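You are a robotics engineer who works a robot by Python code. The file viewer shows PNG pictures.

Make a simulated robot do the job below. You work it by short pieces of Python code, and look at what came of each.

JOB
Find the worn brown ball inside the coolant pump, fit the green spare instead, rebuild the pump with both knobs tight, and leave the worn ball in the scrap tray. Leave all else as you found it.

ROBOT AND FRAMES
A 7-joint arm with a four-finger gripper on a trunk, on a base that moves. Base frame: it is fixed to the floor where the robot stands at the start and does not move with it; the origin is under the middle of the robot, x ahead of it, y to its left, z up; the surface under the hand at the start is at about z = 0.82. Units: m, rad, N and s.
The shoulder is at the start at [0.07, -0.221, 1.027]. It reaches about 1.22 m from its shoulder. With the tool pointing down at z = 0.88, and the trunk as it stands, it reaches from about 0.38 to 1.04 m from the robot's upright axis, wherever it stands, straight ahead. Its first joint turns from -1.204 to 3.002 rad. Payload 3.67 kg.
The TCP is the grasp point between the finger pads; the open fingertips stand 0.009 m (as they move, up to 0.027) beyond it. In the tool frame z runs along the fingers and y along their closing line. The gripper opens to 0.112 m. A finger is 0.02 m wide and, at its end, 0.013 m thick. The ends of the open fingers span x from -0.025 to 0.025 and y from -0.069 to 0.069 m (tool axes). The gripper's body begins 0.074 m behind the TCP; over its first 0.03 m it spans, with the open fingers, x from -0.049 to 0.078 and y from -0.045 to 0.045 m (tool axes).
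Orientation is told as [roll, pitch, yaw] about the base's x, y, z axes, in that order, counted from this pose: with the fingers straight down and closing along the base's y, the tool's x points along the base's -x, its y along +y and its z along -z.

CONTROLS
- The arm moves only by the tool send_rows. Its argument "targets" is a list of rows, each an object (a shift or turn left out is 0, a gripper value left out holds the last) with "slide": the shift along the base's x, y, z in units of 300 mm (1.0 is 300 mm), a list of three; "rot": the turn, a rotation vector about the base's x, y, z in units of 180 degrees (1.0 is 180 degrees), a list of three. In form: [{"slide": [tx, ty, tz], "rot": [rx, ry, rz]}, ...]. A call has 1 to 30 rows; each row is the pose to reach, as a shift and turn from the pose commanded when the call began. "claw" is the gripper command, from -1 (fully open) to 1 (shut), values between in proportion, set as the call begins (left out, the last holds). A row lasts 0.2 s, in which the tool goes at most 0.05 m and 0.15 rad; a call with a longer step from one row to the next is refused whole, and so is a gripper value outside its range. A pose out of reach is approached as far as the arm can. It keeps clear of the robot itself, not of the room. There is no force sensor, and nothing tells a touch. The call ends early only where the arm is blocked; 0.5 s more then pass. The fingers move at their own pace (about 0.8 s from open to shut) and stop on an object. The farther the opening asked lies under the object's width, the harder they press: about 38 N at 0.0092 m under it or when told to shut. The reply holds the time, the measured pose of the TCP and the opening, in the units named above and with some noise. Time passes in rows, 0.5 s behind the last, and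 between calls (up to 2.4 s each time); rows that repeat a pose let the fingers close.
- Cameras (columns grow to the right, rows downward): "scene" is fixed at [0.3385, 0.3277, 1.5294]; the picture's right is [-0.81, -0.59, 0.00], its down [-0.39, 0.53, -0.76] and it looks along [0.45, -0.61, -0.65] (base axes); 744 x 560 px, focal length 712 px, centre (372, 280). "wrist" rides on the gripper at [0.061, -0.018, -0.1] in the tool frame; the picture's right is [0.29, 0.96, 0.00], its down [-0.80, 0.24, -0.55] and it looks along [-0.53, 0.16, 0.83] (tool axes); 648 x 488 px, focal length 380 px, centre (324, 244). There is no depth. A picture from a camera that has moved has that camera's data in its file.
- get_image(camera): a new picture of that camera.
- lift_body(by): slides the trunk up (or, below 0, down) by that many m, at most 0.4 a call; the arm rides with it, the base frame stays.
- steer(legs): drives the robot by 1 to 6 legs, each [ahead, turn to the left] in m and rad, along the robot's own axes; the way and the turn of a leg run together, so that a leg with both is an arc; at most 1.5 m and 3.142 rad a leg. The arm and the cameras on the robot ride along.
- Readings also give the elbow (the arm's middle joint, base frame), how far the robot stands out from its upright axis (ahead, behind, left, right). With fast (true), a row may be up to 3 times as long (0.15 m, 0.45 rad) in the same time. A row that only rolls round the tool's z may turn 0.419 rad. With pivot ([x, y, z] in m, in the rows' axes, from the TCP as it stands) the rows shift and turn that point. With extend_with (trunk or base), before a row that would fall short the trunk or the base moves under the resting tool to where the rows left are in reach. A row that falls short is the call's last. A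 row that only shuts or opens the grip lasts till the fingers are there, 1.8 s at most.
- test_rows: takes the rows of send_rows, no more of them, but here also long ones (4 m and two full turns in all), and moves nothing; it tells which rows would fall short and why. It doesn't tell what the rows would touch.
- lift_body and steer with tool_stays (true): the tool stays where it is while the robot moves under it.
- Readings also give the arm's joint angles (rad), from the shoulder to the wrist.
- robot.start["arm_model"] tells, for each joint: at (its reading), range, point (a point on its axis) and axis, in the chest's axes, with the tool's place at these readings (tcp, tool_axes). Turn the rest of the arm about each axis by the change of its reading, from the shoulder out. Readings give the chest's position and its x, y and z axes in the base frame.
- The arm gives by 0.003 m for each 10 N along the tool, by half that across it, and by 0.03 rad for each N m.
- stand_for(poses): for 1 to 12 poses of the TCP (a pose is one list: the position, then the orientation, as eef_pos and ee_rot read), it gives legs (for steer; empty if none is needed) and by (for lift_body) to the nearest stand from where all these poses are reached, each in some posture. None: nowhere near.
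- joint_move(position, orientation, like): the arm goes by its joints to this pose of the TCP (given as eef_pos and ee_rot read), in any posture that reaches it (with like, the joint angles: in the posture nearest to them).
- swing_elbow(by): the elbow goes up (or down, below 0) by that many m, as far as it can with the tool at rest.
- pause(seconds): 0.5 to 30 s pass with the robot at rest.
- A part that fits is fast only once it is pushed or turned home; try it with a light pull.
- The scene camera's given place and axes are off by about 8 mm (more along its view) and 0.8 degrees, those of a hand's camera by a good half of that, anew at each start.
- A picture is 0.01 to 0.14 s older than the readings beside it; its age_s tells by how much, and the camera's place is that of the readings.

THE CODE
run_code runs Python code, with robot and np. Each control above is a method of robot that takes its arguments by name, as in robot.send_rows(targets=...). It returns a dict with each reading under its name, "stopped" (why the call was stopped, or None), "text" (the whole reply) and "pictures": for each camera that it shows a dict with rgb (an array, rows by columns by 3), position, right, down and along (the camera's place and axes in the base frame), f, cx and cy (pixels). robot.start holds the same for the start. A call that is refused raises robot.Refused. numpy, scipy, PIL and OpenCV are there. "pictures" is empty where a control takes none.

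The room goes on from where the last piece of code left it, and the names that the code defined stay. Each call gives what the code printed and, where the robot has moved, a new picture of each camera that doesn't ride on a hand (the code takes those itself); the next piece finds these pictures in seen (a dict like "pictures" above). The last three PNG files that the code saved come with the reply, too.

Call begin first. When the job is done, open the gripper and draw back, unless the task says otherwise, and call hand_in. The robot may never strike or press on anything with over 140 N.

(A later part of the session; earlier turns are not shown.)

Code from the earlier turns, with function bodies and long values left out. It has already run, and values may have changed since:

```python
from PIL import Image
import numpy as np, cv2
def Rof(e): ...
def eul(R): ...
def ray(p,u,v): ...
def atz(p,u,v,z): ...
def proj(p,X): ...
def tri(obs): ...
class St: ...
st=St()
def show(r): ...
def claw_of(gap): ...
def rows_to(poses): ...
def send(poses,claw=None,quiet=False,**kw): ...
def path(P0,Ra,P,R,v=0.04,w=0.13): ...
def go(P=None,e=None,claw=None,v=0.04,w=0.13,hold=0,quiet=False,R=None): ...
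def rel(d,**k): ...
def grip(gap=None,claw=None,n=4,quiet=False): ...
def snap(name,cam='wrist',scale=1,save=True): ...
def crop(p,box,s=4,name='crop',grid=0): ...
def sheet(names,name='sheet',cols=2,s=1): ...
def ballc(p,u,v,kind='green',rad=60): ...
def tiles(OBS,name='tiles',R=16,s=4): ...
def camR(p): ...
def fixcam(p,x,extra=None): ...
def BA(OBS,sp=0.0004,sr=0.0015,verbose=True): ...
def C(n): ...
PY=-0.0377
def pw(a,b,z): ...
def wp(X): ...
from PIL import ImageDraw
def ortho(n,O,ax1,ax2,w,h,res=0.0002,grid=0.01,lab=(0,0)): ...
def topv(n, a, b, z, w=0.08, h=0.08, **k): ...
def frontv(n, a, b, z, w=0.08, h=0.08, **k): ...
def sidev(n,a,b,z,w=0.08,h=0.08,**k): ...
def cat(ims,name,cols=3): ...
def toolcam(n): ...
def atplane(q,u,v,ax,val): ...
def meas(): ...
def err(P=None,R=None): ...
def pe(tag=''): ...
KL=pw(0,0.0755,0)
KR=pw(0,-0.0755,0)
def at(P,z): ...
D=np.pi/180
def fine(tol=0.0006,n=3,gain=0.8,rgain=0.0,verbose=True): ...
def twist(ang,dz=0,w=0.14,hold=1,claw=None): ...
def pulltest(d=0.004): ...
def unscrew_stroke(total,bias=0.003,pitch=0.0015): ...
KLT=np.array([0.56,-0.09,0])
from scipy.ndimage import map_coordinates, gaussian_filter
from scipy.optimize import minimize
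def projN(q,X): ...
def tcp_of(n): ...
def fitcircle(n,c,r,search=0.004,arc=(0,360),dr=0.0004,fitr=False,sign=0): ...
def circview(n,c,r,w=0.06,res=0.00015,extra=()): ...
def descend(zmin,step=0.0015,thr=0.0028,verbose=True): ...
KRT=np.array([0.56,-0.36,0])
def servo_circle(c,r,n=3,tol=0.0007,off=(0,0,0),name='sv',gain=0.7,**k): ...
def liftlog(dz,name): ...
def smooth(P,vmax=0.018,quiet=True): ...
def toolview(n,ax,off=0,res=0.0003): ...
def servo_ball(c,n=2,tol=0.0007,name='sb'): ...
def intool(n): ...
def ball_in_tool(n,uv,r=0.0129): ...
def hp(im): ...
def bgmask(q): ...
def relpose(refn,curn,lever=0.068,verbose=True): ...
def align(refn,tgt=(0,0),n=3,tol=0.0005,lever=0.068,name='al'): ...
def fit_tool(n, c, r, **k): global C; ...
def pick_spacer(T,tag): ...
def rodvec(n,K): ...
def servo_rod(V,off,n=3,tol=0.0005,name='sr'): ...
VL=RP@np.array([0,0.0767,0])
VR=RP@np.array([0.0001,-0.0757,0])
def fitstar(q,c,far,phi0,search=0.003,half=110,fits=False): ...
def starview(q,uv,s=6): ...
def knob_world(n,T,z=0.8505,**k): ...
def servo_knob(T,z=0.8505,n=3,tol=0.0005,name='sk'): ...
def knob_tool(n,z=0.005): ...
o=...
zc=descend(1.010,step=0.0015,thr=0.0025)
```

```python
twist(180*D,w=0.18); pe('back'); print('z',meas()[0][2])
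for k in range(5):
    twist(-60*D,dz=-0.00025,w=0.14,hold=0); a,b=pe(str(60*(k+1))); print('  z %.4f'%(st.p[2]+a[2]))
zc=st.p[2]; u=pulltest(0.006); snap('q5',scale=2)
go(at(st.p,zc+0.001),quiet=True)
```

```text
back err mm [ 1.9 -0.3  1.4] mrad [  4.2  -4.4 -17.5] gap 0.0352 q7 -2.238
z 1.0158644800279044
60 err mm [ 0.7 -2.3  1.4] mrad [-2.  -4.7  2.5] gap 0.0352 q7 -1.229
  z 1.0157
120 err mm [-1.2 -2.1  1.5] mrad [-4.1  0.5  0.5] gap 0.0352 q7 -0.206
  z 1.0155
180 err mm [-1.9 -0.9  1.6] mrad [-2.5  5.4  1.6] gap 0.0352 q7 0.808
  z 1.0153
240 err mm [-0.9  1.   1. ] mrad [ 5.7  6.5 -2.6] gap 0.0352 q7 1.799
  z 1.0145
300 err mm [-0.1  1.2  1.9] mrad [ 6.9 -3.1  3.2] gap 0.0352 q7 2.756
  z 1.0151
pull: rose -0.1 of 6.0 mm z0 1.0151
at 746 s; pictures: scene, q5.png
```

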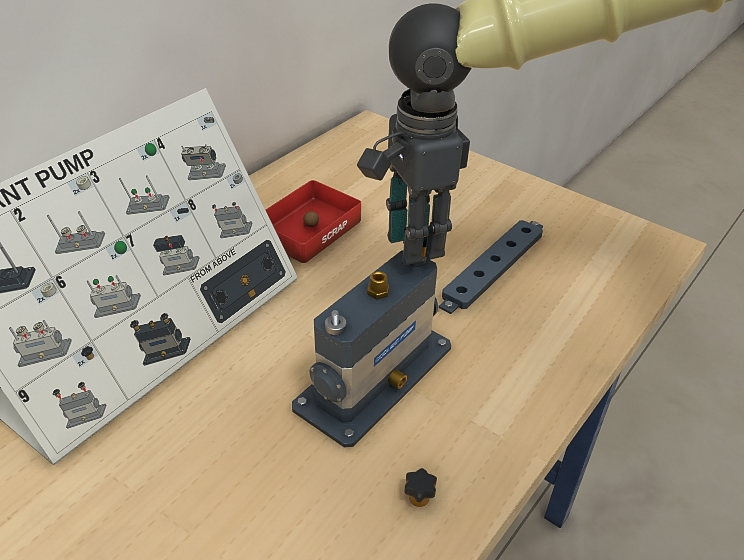

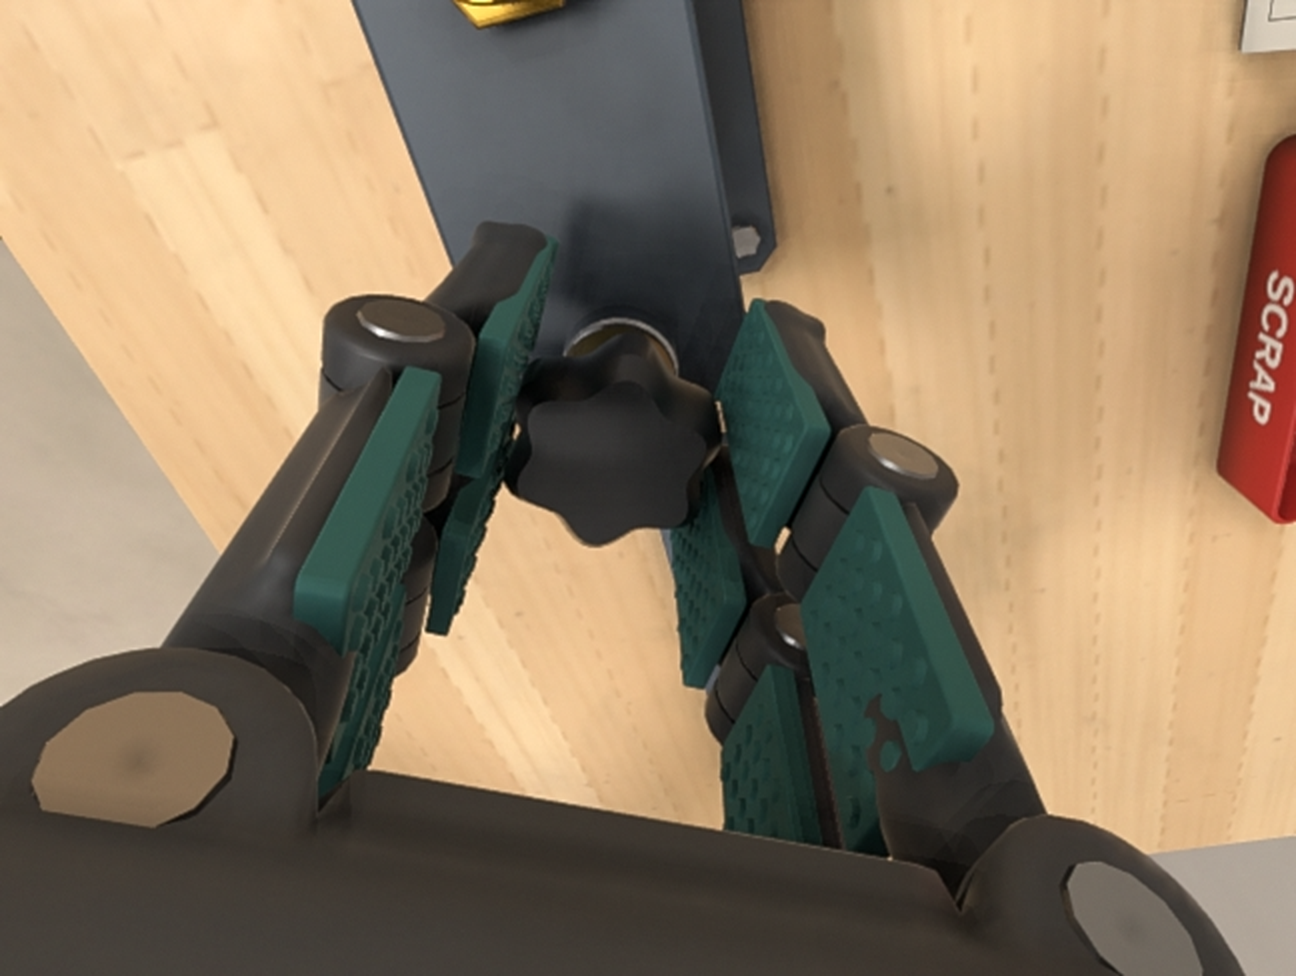

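```python
def screw_stroke(K,total,zk,steps=5,deg=60,lagmax=0.022):
    # zk: hand height for the grip
    grip(0.055,n=2,quiet=True); y=eul(st.R)[2]; y=(y-PY+np.pi+0.3)%(2*np.pi)-0.3-np.pi+PY
    return y
def rewind(K,z,ang):
    grip(0.055,n=2,quiet=True); twist(ang,w=0.3); go(at(K,z),quiet=True); fine(n=2,tol=0.0008,verbose=False); grip(claw=1,n=2,quiet=True)
def run_in(total,steps=5,deg=60,lagmax=0.02):
    log=[]; done=0
    for k in range(steps):
        twist(-deg*D,dz=-0.0015*deg/360,w=0.14,hold=0); total+=deg; done+=deg; a,b=err(); log.append((total,float(round(st.p[2]+a[2],4)),float(round(b[2]*1000,1))))
        if b[2]>lagmax or st.last['stopped']: break
    print('gap',st.last['finger_gap'],log); return total,done,b[2]
totR=300; done=300
for s_ in range(3):
    rewind(KR,1.009+0.0015*(1440-totR)/360,done*D)
    totR,done,lag=run_in(totR)
    if lag>0.02: break
snap('q6',scale=2)
```

```text
gap 0.0359 [(360, 1.0139, -4.9), (420, 1.0149, -4.7), (480, 1.0122, -6.3), (540, 1.0129, -3.5), (600, 1.0127, -6.1)]
gap 0.0354 [(660, 1.0131, 0.5), (720, 1.0144, 0.8), (780, 1.0127, -2.0), (840, 1.0134, 1.6), (900, 1.0132, -4.0)]
gap 0.0357 [(960, 1.0117, -5.0), (1020, 1.011, -8.4), (1080, 1.0122, -1.5), (1140, 1.011, -3.7), (1200, 1.0113, -3.8)]
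at 798 s; pictures: scene, q6.png
```

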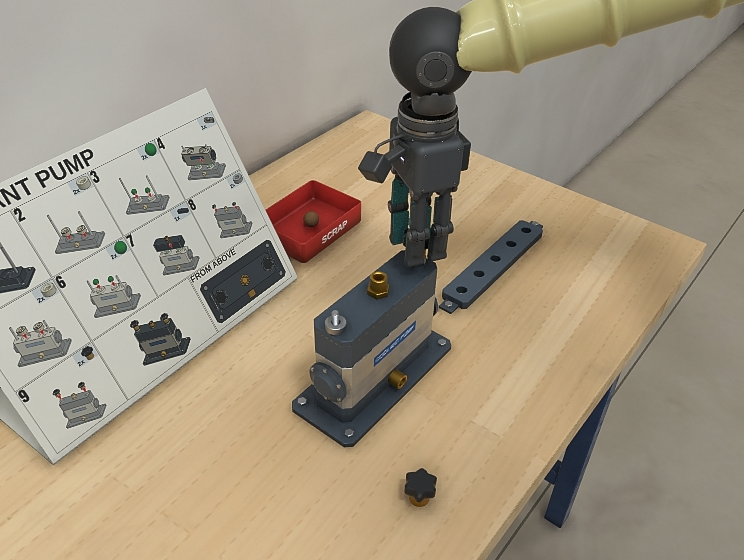

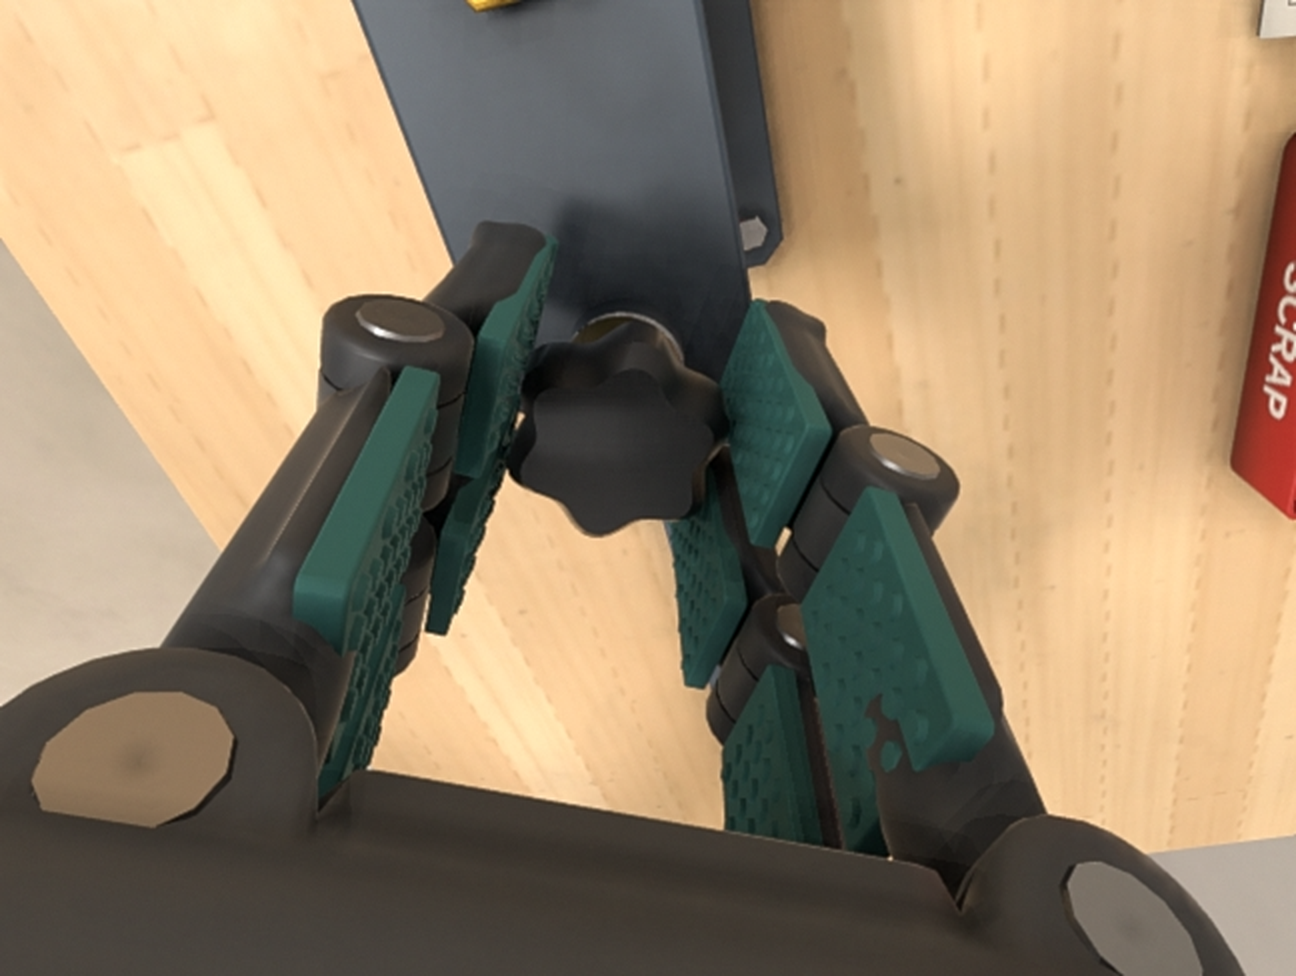

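```python
grip(0.058,n=2,quiet=True); go(at(KR,1.07),quiet=True,v=0.015)
go(at(KLT,1.07),[0,0,PY],quiet=True); go(at(KLT,0.90),quiet=True,v=0.03,hold=1); fine(n=1); snap('l0',save=False)
o=knob_world('l0',KLT,search=0.005,fits=True); print(o[:4]); assert o[2]>4.8 and abs(o[3])<0.04
KL2=at(o[0],0)
go(at(KL2,0.8545),[0,0,o[1]],quiet=True,v=0.01,hold=1)
o=servo_knob(KL2); assert o[2]>4.5
grip(0.042,n=2,quiet=True); grip(claw=1,n=3); snap('l1',save=False)
rel([0,0,0.01],v=0.004,quiet=True); rel([0,0,0.04],v=0.015,quiet=True); snap('l2',save=False)
for n in ['l1','l2']: o=knob_tool(n); print(n,o[0]*1000,o[1]-np.pi,o[2])
go(at(KL2,1.07),quiet=True,v=0.03); go(at(KL,1.07),[0,0,PY],quiet=True,v=0.03,hold=1); fine(n=1); snap('l3',save=False)
VL2=rodvec('l3',KL)
sheet(['l0','l1','l2','l3'],'s1')
```

```text
fine 1 [ 0.8  0.1 -0.6] [-0.3  4.  -5.7]
(array([ 0.5599, -0.0887,  0.8505]), np.float64(-0.02386029659216274), np.float64(6.364370104909611), np.float64(-0.0026128940710510697))
 knob off [-1.48 -2.36] phi -0.036 s 5.5 z 0.8544
 knob off [ 0.03 -0.97] phi -0.029 s 5.7 z 0.8542
 knob off [-0.86  0.32] phi -0.038 s 5.3 z 0.8539
 knob off [0.07 0.36] phi -0.031 s 5.4 z 0.8532
t 810.6 pos [0.5591, -0.086, 0.8528] rot [0.002, 0.005, -0.027] gap 0.0354 stop None q [2.222, 0.634, 0.941, 2.224, -1.248, -1.117, 1.374]
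l1 [-1.6856  1.1212  5.    ] 0.01195230102401057 5.5015192703313165
l2 [-1.8956  0.4639  5.    ] 0.004176843961773091 7.169164188179186
fine 1 [-0.7  0.7  0.2] [-3.7  3.2 -3.2]
rod [-0.0001  0.0762  0.991 ] 0.0028821095439090626 5.868364518013692 fit [ 0.0001 -0.0005  0.991 ] 0.009934694344385622 8.316470871587596 vec [-0.0002  0.0767  0.    ]
at 817 s; pictures: scene, o1.png, s1.png
```

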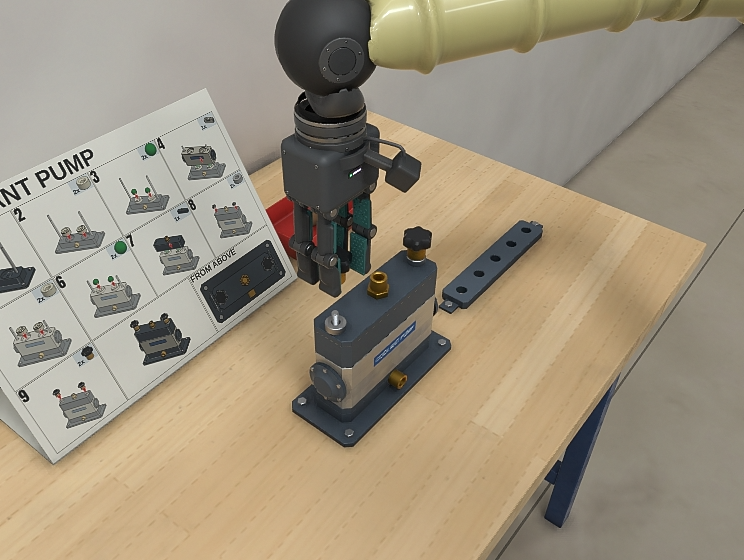

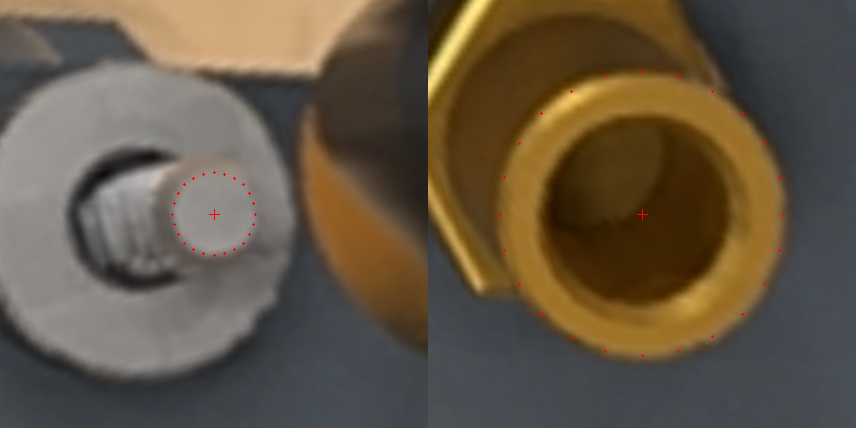

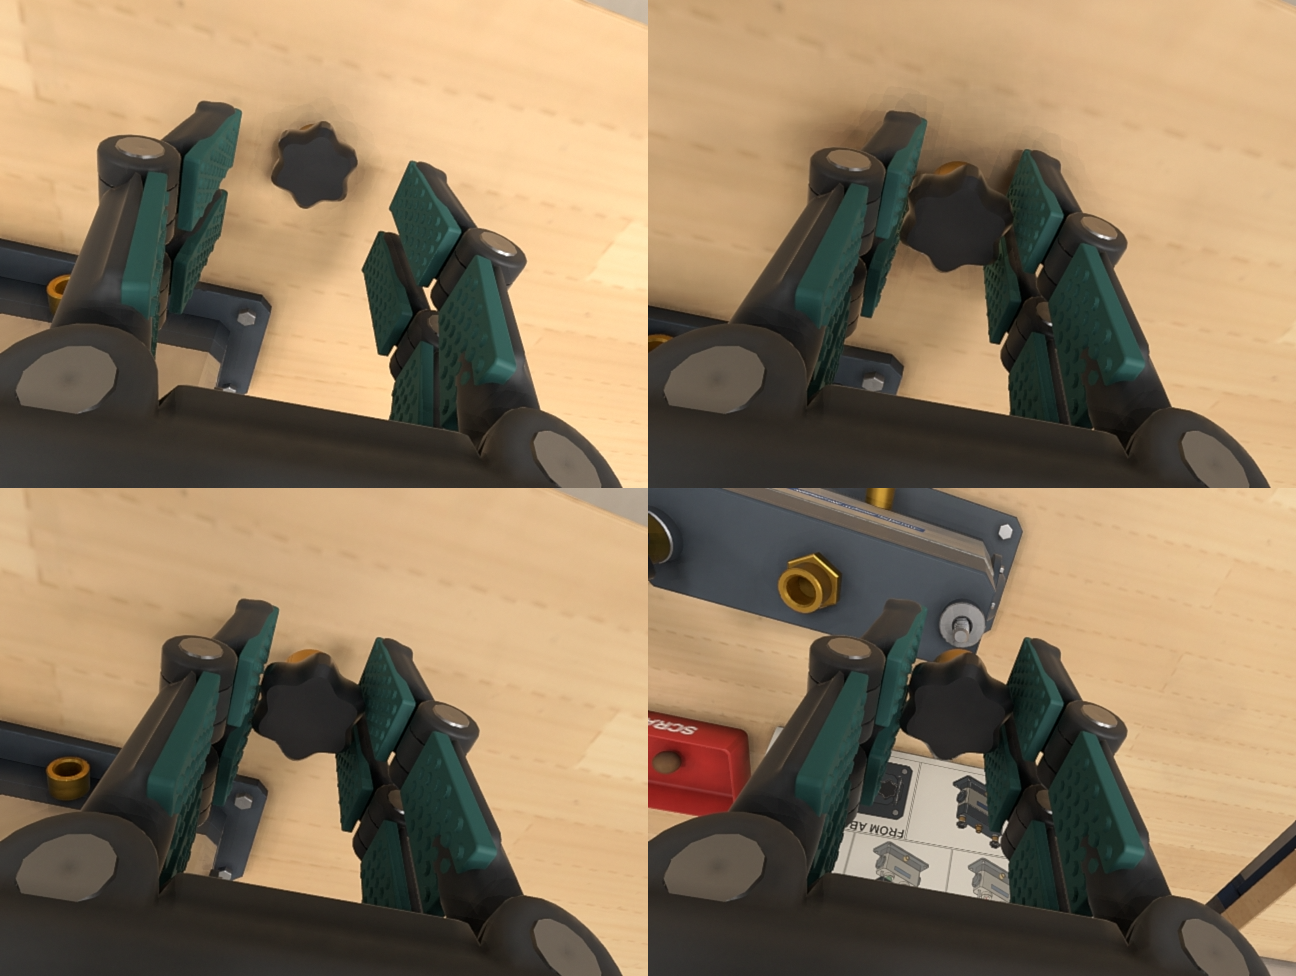

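```python
print(knob_tool('l3',0.0025)[0]*1000)
go(at(KL,1.029),quiet=True,v=0.01,hold=1); pe()
servo_rod(VL,(-0.0004,0.0004,0.0325))
zc=descend(1.008,step=0.0015,thr=0.0025); snap('l4',save=False); pe()
assert zc<1.018, 'stopped above the thread'
twist(180*D,w=0.18); pe('back'); print('z',meas()[0][2])
totL,done,lag=run_in(0)
zc=st.p[2]; u=pulltest(0.006); snap('l5',save=False)
go(at(st.p,zc+0.001),quiet=True)
sheet(['sr','l4','l5'],'s1')
```

```text
[-0.0264  0.4383  2.5   ]
 err mm [ 1.5 -0.   0.4] mrad [-3.1  3.3 -4.2] gap 0.0354 q7 1.011
 rod off [-1.23 -0.08] r 0.00992 z 1.0294
 rod off [-1.05 -0.3 ] r 0.00994 z 1.0296
 rod off [0.21 0.02] r 0.00990 z 1.0303
[(1.0275, 1.0293, 1.0278), (1.026, 1.0257, 1.0266), (1.0245, 1.0244, 1.025), (1.023, 1.0238, 1.024), (1.0215, 1.0219, 1.0217), (1.02, 1.021, 1.0226), (1.0185, 1.0191, 1.0195), (1.017, 1.019, 1.0194), (1.0155, 1.0171, 1.0171), (1.014, 1.0156, 1.0156), (1.0125, 1.0126, 1.013), (1.011, 1.0126, 1.013), (1.0095, 1.0126, 1.013), (1.008, 1.0126, 1.013)]
 err mm [0.3 0.9 4.6] mrad [-2.1  1.4 -3.8] gap 0.0354 q7 1.014
back err mm [-0.   0.2  1.1] mrad [ -1.8  -4.9 -15.6] gap 0.0354 q7 -2.005
z 1.009126405739728
gap 0.0354 [(60, 1.0108, -4.5), (120, 1.0099, -1.2), (180, 1.0092, -4.2), (240, 1.0081, -1.2), (300, 1.0086, -7.0)]
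pull: rose 0.0 of 6.0 mm z0 1.0086
at 841 s; pictures: scene, s1.png
```

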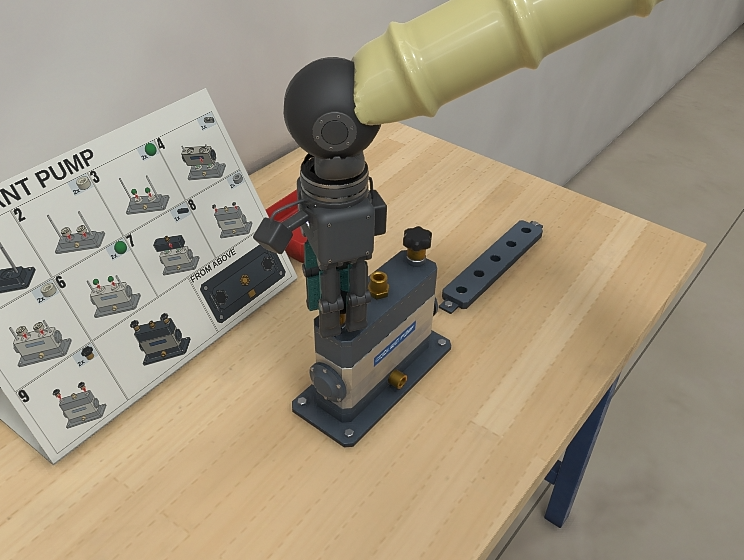

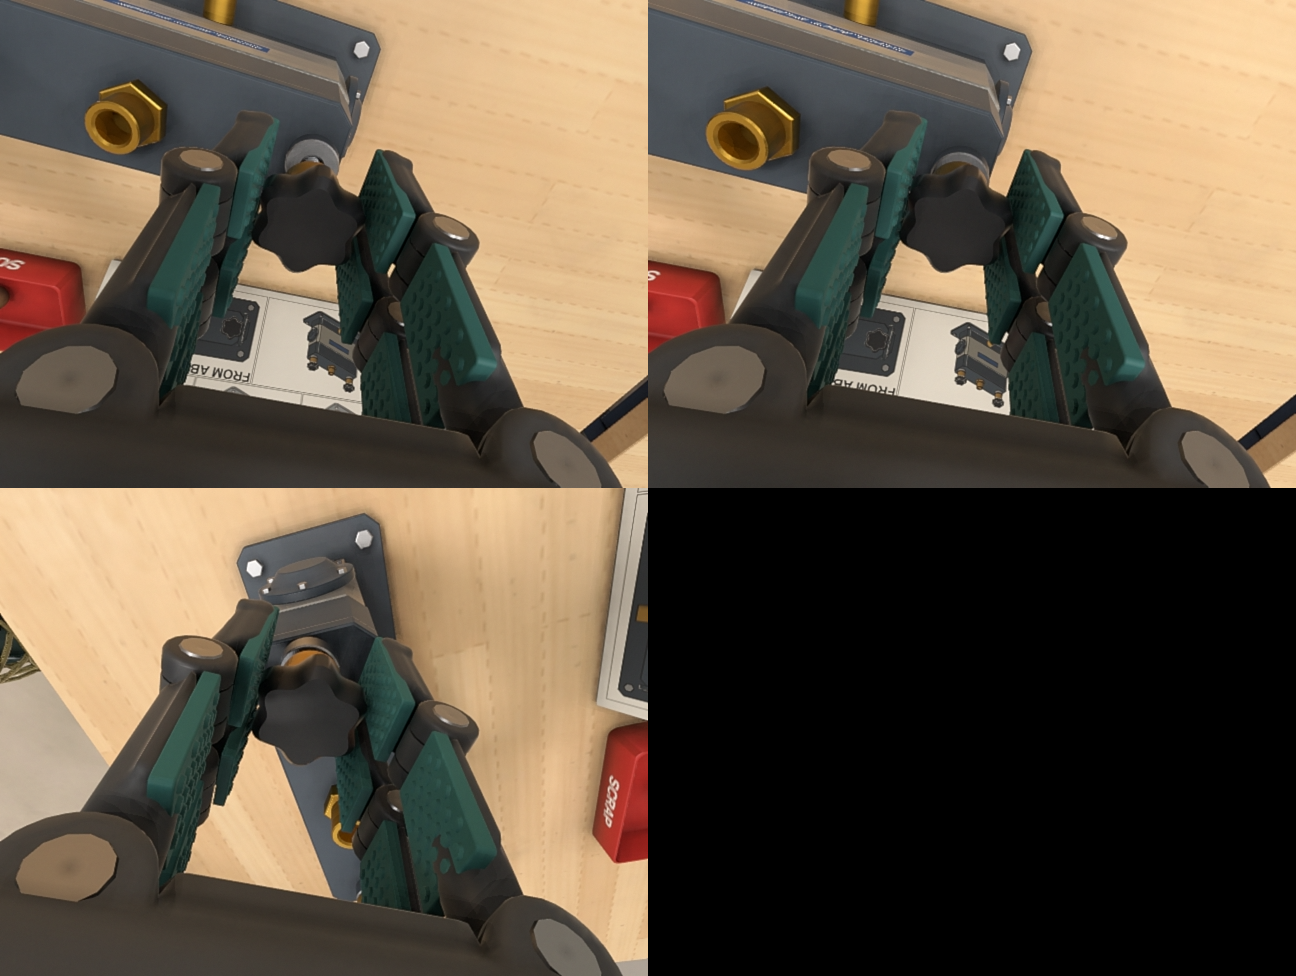

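```python
for s_ in range(3):
    rewind(KL,1.009+0.0015*(1440-totL)/360,done*D); snap(f'l6{s_}',save=False)
    totL,done,lag=run_in(totL,steps=10,deg=30,lagmax=0.012)
    if lag>0.012: break
snap('l7',save=False); sheet(['l60','l7'],'s1'); print(totL,done,lag)
```

```text
gap 0.0352 [(330, 1.0135, -0.8), (360, 1.0141, -3.1), (390, 1.0149, -3.1), (420, 1.0127, 0.8), (450, 1.0128, -7.2), (480, 1.013, -7.2), (510, 1.0126, -4.1), (540, 1.0124, -2.6), (570, 1.0142, -0.8), (600, 1.0138, -3.3)]
gap 0.0356 [(630, 1.0139, -2.2), (660, 1.0142, -1.3), (690, 1.014, -8.0), (720, 1.0152, -2.2), (750, 1.0141, -6.0), (780, 1.0138, -5.8), (810, 1.0142, -3.9), (840, 1.0138, -4.0), (870, 1.0135, -7.0), (900, 1.0139, -6.6)]
gap 0.0353 [(930, 1.0118, 1.4), (960, 1.0097, -1.6), (990, 1.0098, -2.6), (1020, 1.011, 1.0), (1050, 1.0101, 0.0), (1080, 1.0113, -1.0), (1110, 1.0105, 2.6), (1140, 1.0102, -0.6), (1170, 1.0097, -0.6), (1200, 1.0103, -5.6)]
1200 300 -0.005571501235332553
at 897 s; pictures: scene, s1.png
```

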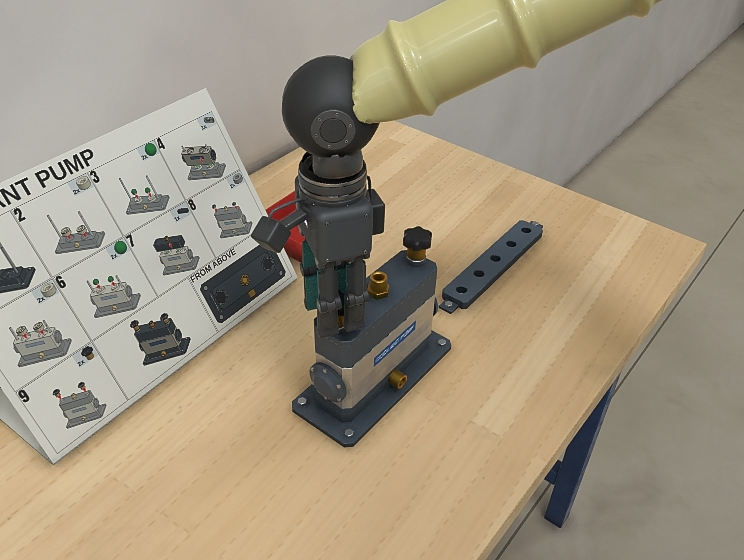

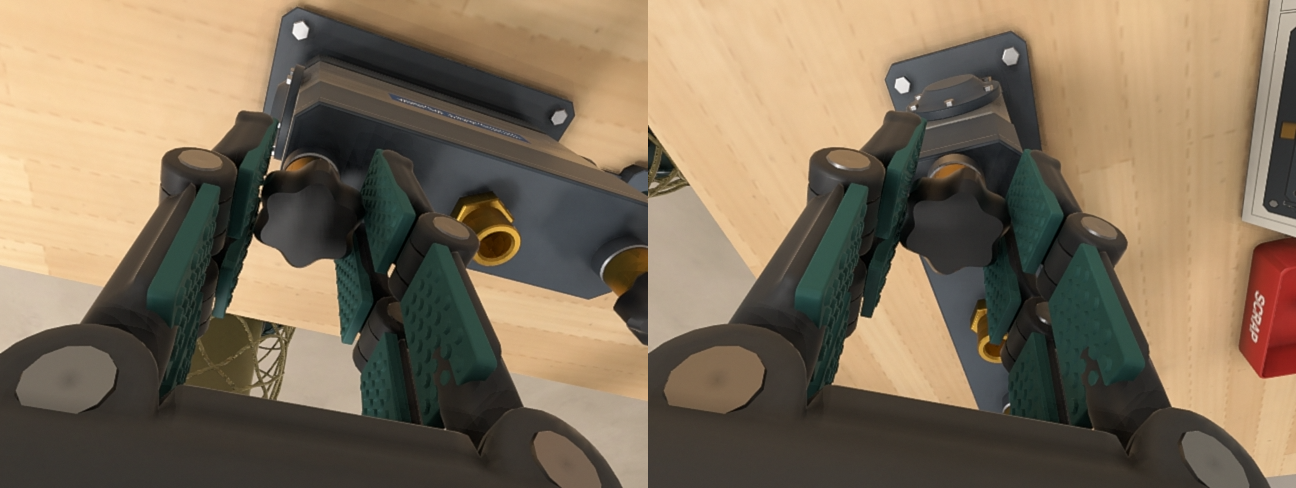

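```python
def tighten(total,maxdeg=300,deg=8,lagmax=0.022):
    log=[]; done=0; g0=st.last['finger_gap']; hit=False
    while done+deg<=maxdeg:
        twist(-deg*D,dz=-0.0015*deg/360,hold=0); total+=deg; done+=deg; a,b=err(); g=st.last['finger_gap']
        log.append((total,float(round(b[2]*1000,1)),round(g*1000,1)))
        if b[2]>lagmax or g>g0+0.001 or st.last['stopped']: hit=True; break
    print(log); return total,done,hit
rewind(KL,1.0095,done*D)
totL,done,hit=tighten(totL); print(hit); snap('l8',scale=2)
```

```text
[(1208, 0.7, 35.2), (1216, 2.6, 35.2), (1224, 2.8, 35.2), (1232, 6.4, 35.2), (1240, 0.1, 35.2), (1248, 0.5, 35.2), (1256, 4.3, 35.2), (1264, 5.1, 35.2), (1272, -1.1, 35.2), (1280, -0.5, 35.2), (1288, 1.3, 35.2), (1296, 1.8, 35.2), (1304, 0.8, 35.2), (1312, 2.4, 35.2), (1320, 1.5, 35.2), (1328, 3.1, 35.2), (1336, -0.2, 35.2), (1344, 1.7, 35.2), (1352, 0.9, 35.2), (1360, 1.9, 35.2), (1368, 0.7, 35.2), (1376, -0.3, 35.2), (1384, 2.5, 35.2), (1392, 1.3, 35.2), (1400, 3.1, 35.2), (1408, 3.1, 35.2), (1416, -0.5, 35.2), (1424, 6.6, 35.2), (1432, 2.5, 35.2), (1440, 3.8, 35.2), (1448, 6.4, 35.2), (1456, 5.3, 35.2), (1464, 5.9, 35.2), (1472, 7.2, 35.2), (1480, 8.6, 35.2), (1488, 11.8, 35.2), (1496, 9.4, 35.2)]
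False
at 923 s; pictures: scene, l8.png
```

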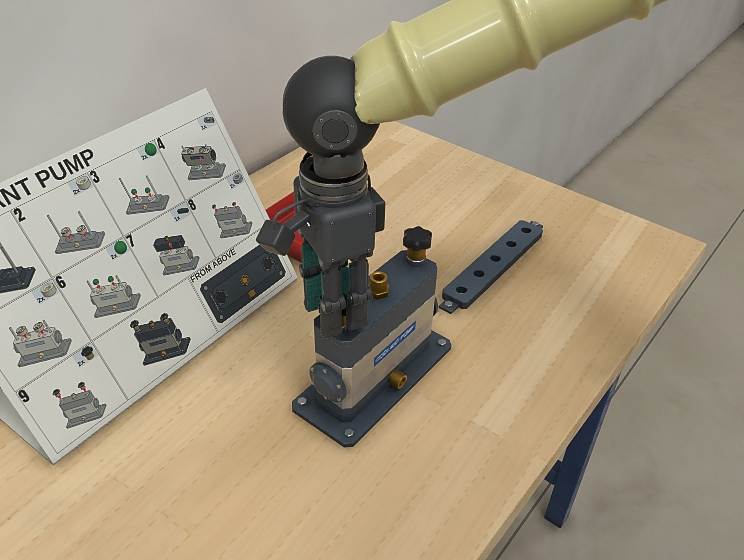

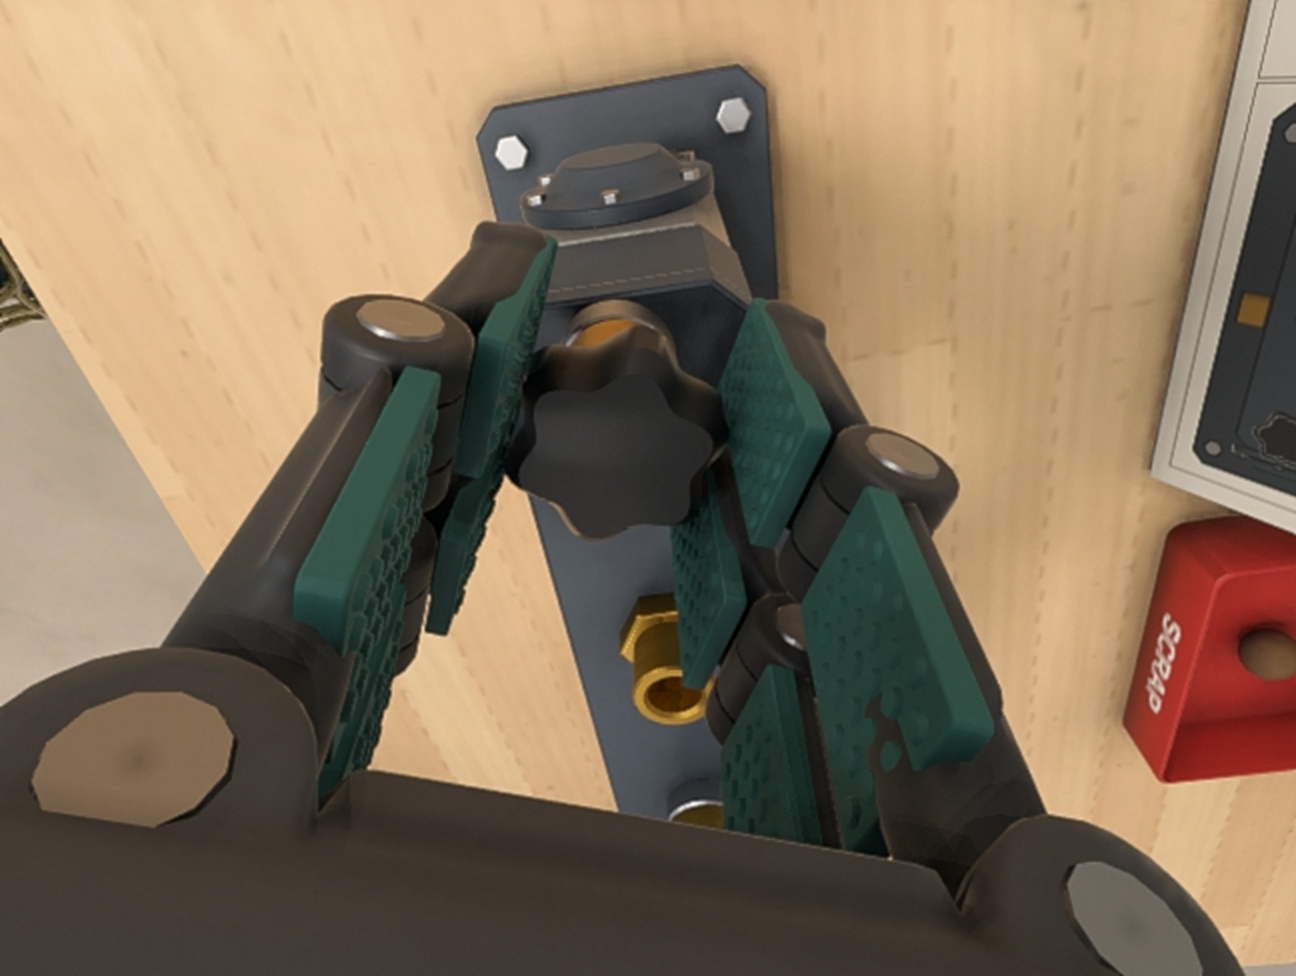

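```python
rewind(KL,1.0085,120*D); pe('regrip')
totL,done,hit=tighten(totL,maxdeg=90,deg=3,lagmax=0.026); print(hit); snap('l9',save=False)
o=knob_tool('l9',0.002); o2=knob_tool('l8',0.002); print(o[1]-np.pi,o2[1]-np.pi,o[2],o2[2])
sheet(['l8','l9'],'s1')
```

```text
regrip err mm [ 0.2 -0.7 -1.5] mrad [ 2.4  1.6 -5.1] gap 0.0351 q7 0.923
[(1499, 15.0, 35.1), (1502, 15.3, 35.1), (1505, 10.8, 35.1), (1508, 14.8, 35.1), (1511, 15.7, 35.1), (1514, 14.9, 35.1), (1517, 19.3, 35.1), (1520, 14.8, 35.1), (1523, 15.8, 35.1), (1526, 17.4, 35.1), (1529, 19.1, 35.1), (1532, 21.1, 35.1), (1535, 18.5, 35.1), (1538, 19.7, 35.1), (1541, 25.6, 35.1), (1544, 19.4, 35.1), (1547, 25.7, 35.1), (1550, 21.2, 35.1), (1553, 24.4, 35.1), (1556, 21.4, 35.1), (1559, 24.0, 35.1), (1562, 26.5, 35.1)]
True
-0.0034149768732105734 -0.04913512895763317 5.8109483347904725 4.902386388248202
at 940 s; pictures: scene, s1.png
```

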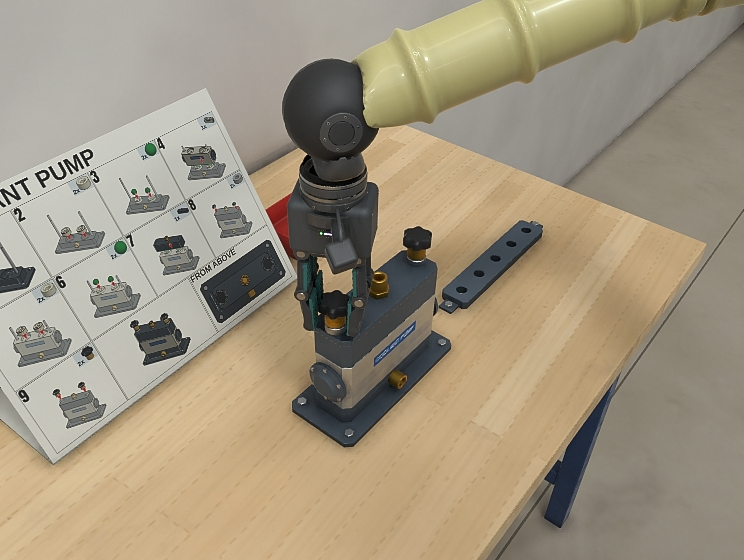

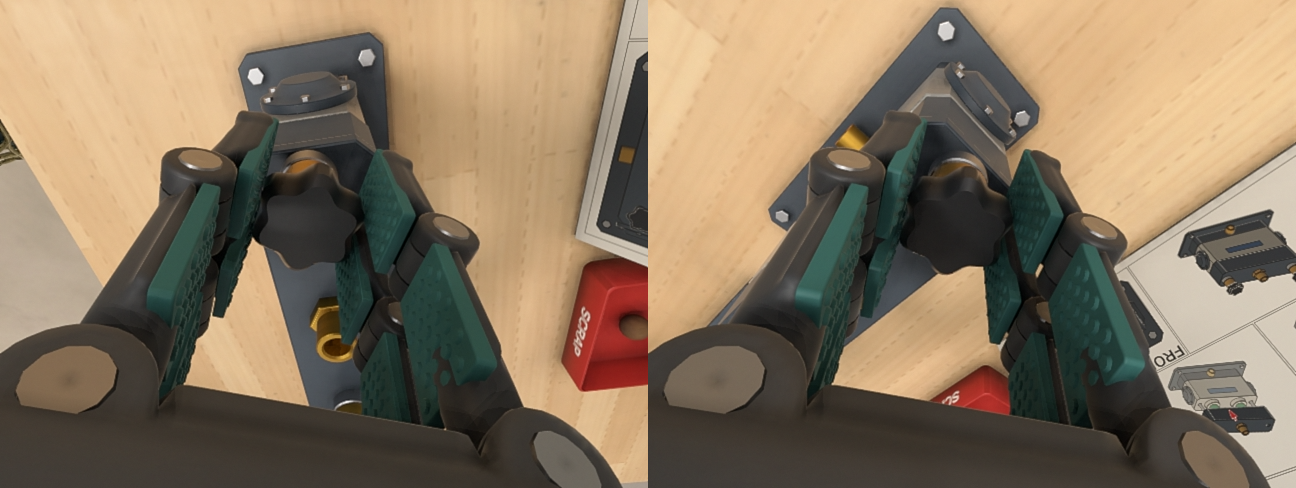

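```python
L=[]
for k in range(6):
    twist(1.5*D,hold=0); L.append(float(round(err()[1][2]*1000,1)))
print('loosening lag',L)
L=[]
for k in range(6):
    twist(-1.5*D,hold=0); L.append(float(round(err()[1][2]*1000,1)))
print('tightening lag',L,st.last['finger_gap'])
```

```text
loosening lag [-4.5, -20.4, -27.9, -30.5, -30.2, -29.5]
tightening lag [-0.0, 18.1, 23.1, 23.0, 28.8, 25.9] 0.0352
at 945 s; pictures: scene
```

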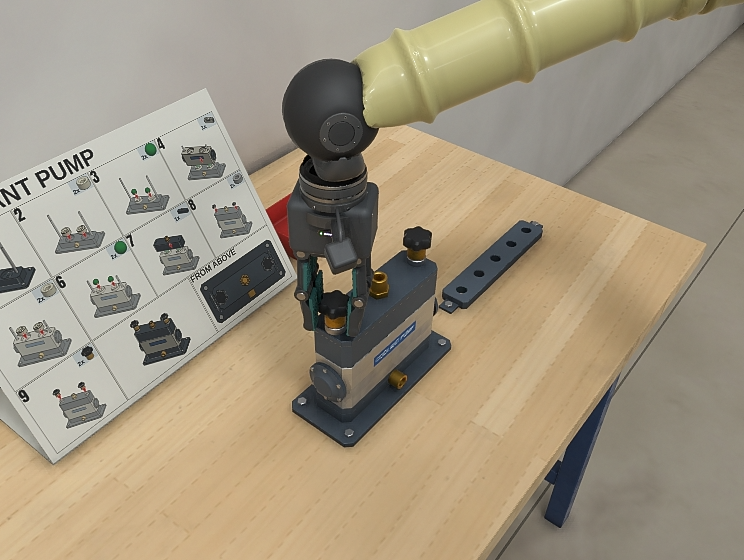

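```python
twist(1.4*D,hold=0); pe('relaxed')
grip(0.058,n=2,quiet=True); go(at(KL,1.07),quiet=True,v=0.015)
go(at(KR,1.07),[0,0,PY+90*D],quiet=True); twist(90*D,w=0.25); go(at(KR,1.04),quiet=True,v=0.015,hold=1); fine(n=1); snap('t5',save=False)
o=knob_world('t5',KR,z=1.007); print(o[:3],wp(o[0]),eul(st.R),st.last['joint angles'])
topv('t5',0,-0.0755,1.007,0.06,0.06,res=0.0001).save('o1.png')
```

```text
relaxed err mm [ 0.6  0.3 -1. ] mrad [ 1.  -3.  -3.6] gap 0.0352 q7 1.962
fine 1 [ 0.6  1.6 -0.4] [-0.5 -0.2 -7.4]
(array([ 0.7026, -0.2789,  1.007 ]), np.float64(3.125554186702329), np.float64(8.23630780137759)) [ 0.0002 -0.075   1.007 ] [0.     0.     3.1039] [2.119, 0.927, 1.316, 1.808, -1.213, -1.679, -2.238]
at 956 s; pictures: scene, o1.png
```

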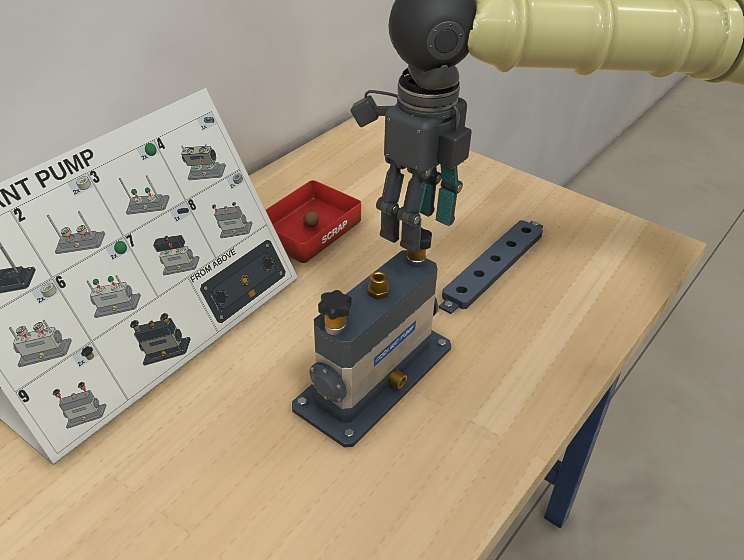

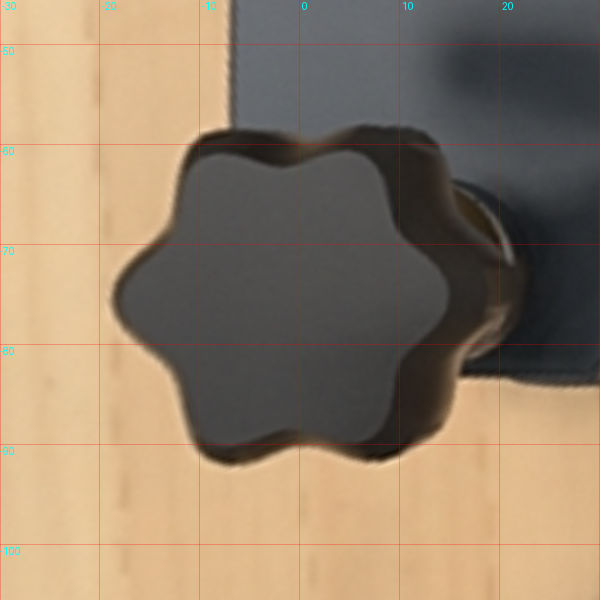

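```python
twist(0.02,hold=0); go(at(KR,1.0095),quiet=True,v=0.01,hold=1); fine(n=2,tol=0.0008); grip(claw=1,n=3)
totR,done,hit=tighten(totR,maxdeg=240,deg=12,lagmax=0.018); print(hit)
if not hit:
    rewind(KR,1.0085,180*D); totR,done,hit=tighten(totR,maxdeg=200,deg=5,lagmax=0.024)
print(totR,hit); snap('t6',scale=2)
```

```text
fine 2 [ 2.2 -0.  -0. ] [ 1.2  1.3 -3.9]
t 959.9 pos [0.7047, -0.2802, 1.0108] rot [0.0, 0.0, 3.119] gap 0.0352 stop None q [2.098, 0.935, 1.288, 1.831, -1.237, -1.637, -2.258]
[(1212, 1.5, 35.2), (1224, -4.5, 35.2), (1236, 0.6, 35.2), (1248, -1.7, 35.2), (1260, 2.2, 35.2), (1272, -0.9, 35.2), (1284, 2.0, 35.2), (1296, 3.8, 35.2), (1308, -2.5, 35.2), (1320, 1.3, 35.2), (1332, -2.2, 35.2), (1344, -2.1, 35.2), (1356, 1.7, 35.2), (1368, 5.9, 35.2), (1380, -0.8, 35.2), (1392, 2.7, 35.2), (1404, 2.4, 35.2), (1416, 4.3, 35.2), (1428, 5.0, 35.2), (1440, 8.2, 35.2)]
False
[(1445, 2.7, 35.2), (1450, 2.9, 35.2), (1455, 2.0, 35.2), (1460, 3.9, 35.2), (1465, 5.0, 35.2), (1470, 9.7, 35.2), (1475, 9.6, 35.2), (1480, 9.9, 35.2), (1485, 9.9, 35.2), (1490, 12.5, 35.2), (1495, 13.2, 35.2), (1500, 10.0, 35.2), (1505, 12.8, 35.2), (1510, 15.3, 35.2), (1515, 12.8, 35.2), (1520, 10.5, 35.2), (1525, 12.6, 35.2), (1530, 16.4, 35.2), (1535, 16.1, 35.2), (1540, 17.3, 35.2), (1545, 19.6, 35.2), (1550, 20.6, 35.2), (1555, 17.5, 35.2), (1560, 26.5, 35.2)]
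1560 True
at 994 s; pictures: scene, t6.png
```

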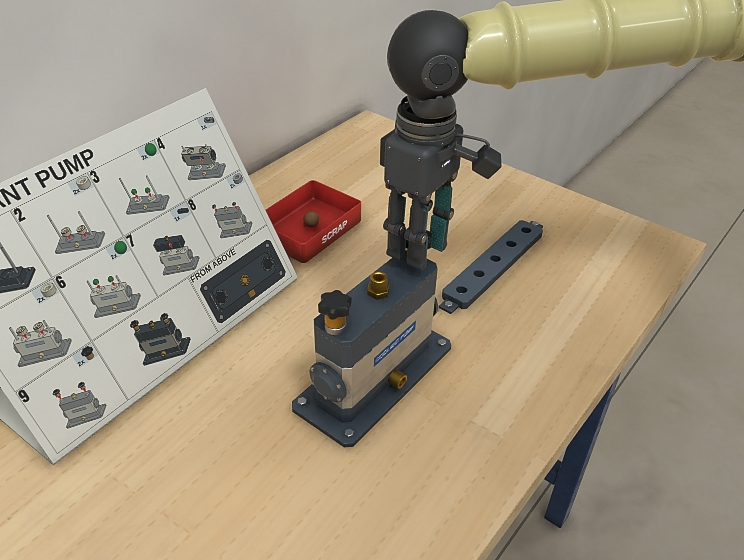

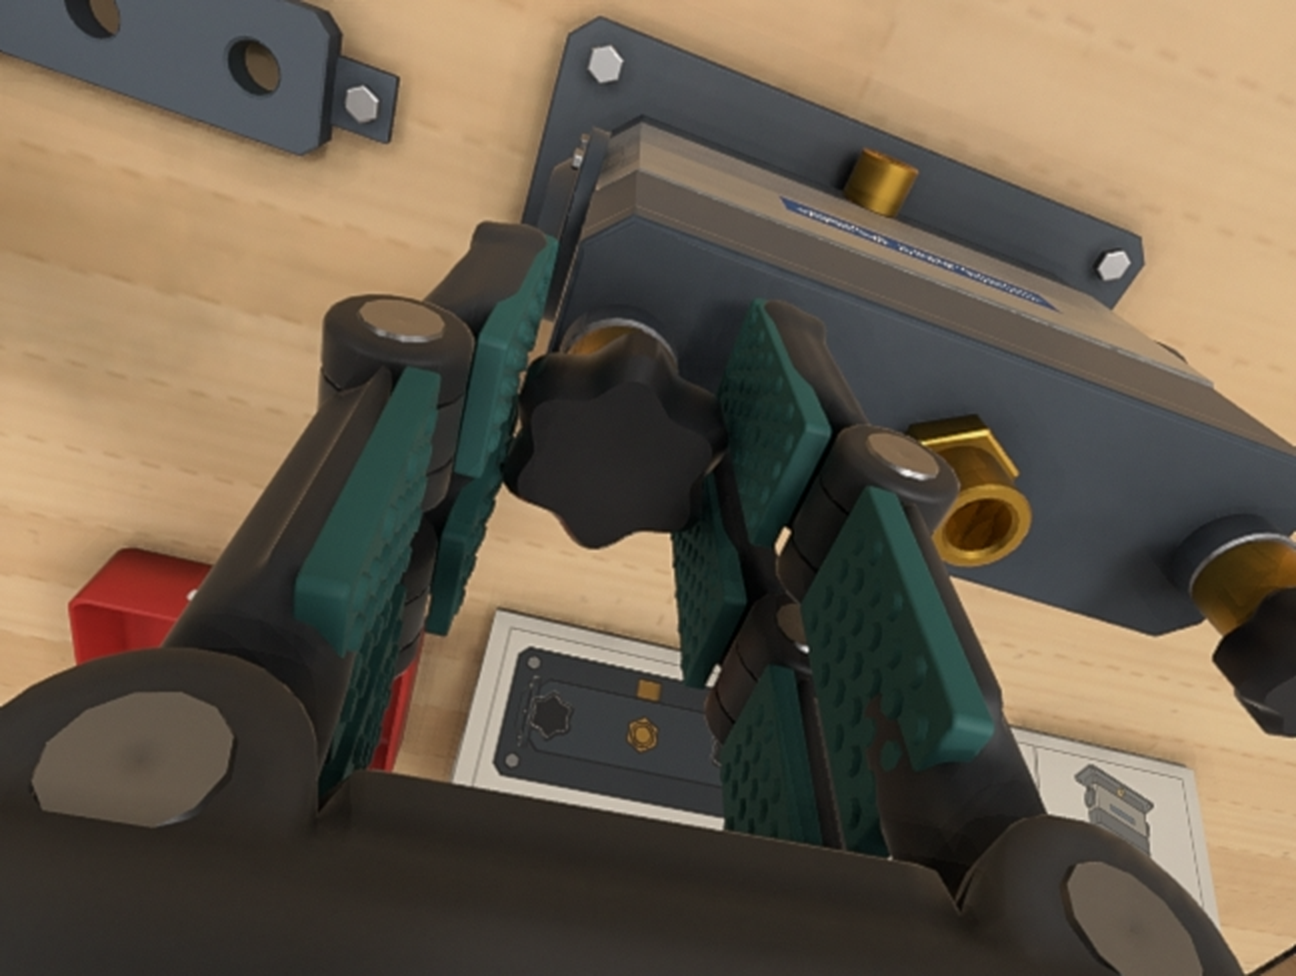

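```python
twist(1.3*D,hold=0); grip(0.058,n=2,quiet=True); go(at(KR,1.07),quiet=True,v=0.015)
go(at(KL,1.07),[0,0,PY],quiet=True); go(at(KL,1.04),quiet=True,v=0.015,hold=1); fine(n=1); snap('t7',save=False)
o=knob_world('t7',KL,z=1.006); print(o[:3],wp(o[0])); assert abs(o[1]-PY)<0.12
go(at(KL,1.0085),[0,0,o[1]],quiet=True,v=0.01,hold=1); fine(n=2,tol=0.0008); grip(claw=1,n=3); pe()
L=[]
for k in range(4):
    twist(-1.0*D,hold=0); L.append(float(round(err()[1][2]*1000,1)))
print('left lag',L)
twist(1.3*D,hold=0); grip(0.058,n=2,quiet=True); go(at(KL,1.07),quiet=True,v=0.015)
go([0.60,-0.16,1.07],[0,0,0],quiet=True,claw=-1)
go([0.635,-0.135,0.98],[0,-0.8,-0.038],hold=2,quiet=True); snap('F1',save=False)
go([0.63,-0.275,0.98],[0,-0.8,-0.038],hold=2,quiet=True); snap('F2',save=False)
cat([frontv(n,0,b,0.975,0.08,0.09,res=0.00018) for n,b in [('f1',0.075),('f2',-0.075),('F1',0.075),('F2',-0.075)]],'o1',cols=2)
sheet(['f1','f2','F1','F2'],'s1')
```

```text
fine 1 [ 0.2 -0.3  0.2] [-1.1 -0.   0.6]
(array([ 0.7075, -0.1275,  1.006 ]), np.float64(-0.030711515381661524), np.float64(7.818102214583813)) [-0.0006  0.0765  1.006 ]
fine 2 [ 0.2  0.9 -0.4] [-1.  -0.9 -5.8]
t 1004.4 pos [0.708, -0.1283, 1.0094] rot [0.0, 0.0, -0.039] gap 0.0351 stop None q [2.276, 0.634, 1.042, 1.808, -1.044, -1.393, 1.014]
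 err mm [ 0.9  0.7 -0.6] mrad [ 0.3 -1.9 -5.9] gap 0.0351 q7 1.014
left lag [10.8, 21.2, 20.8, 25.0]
at 1013 s; pictures: scene, o1.png, s1.png
```

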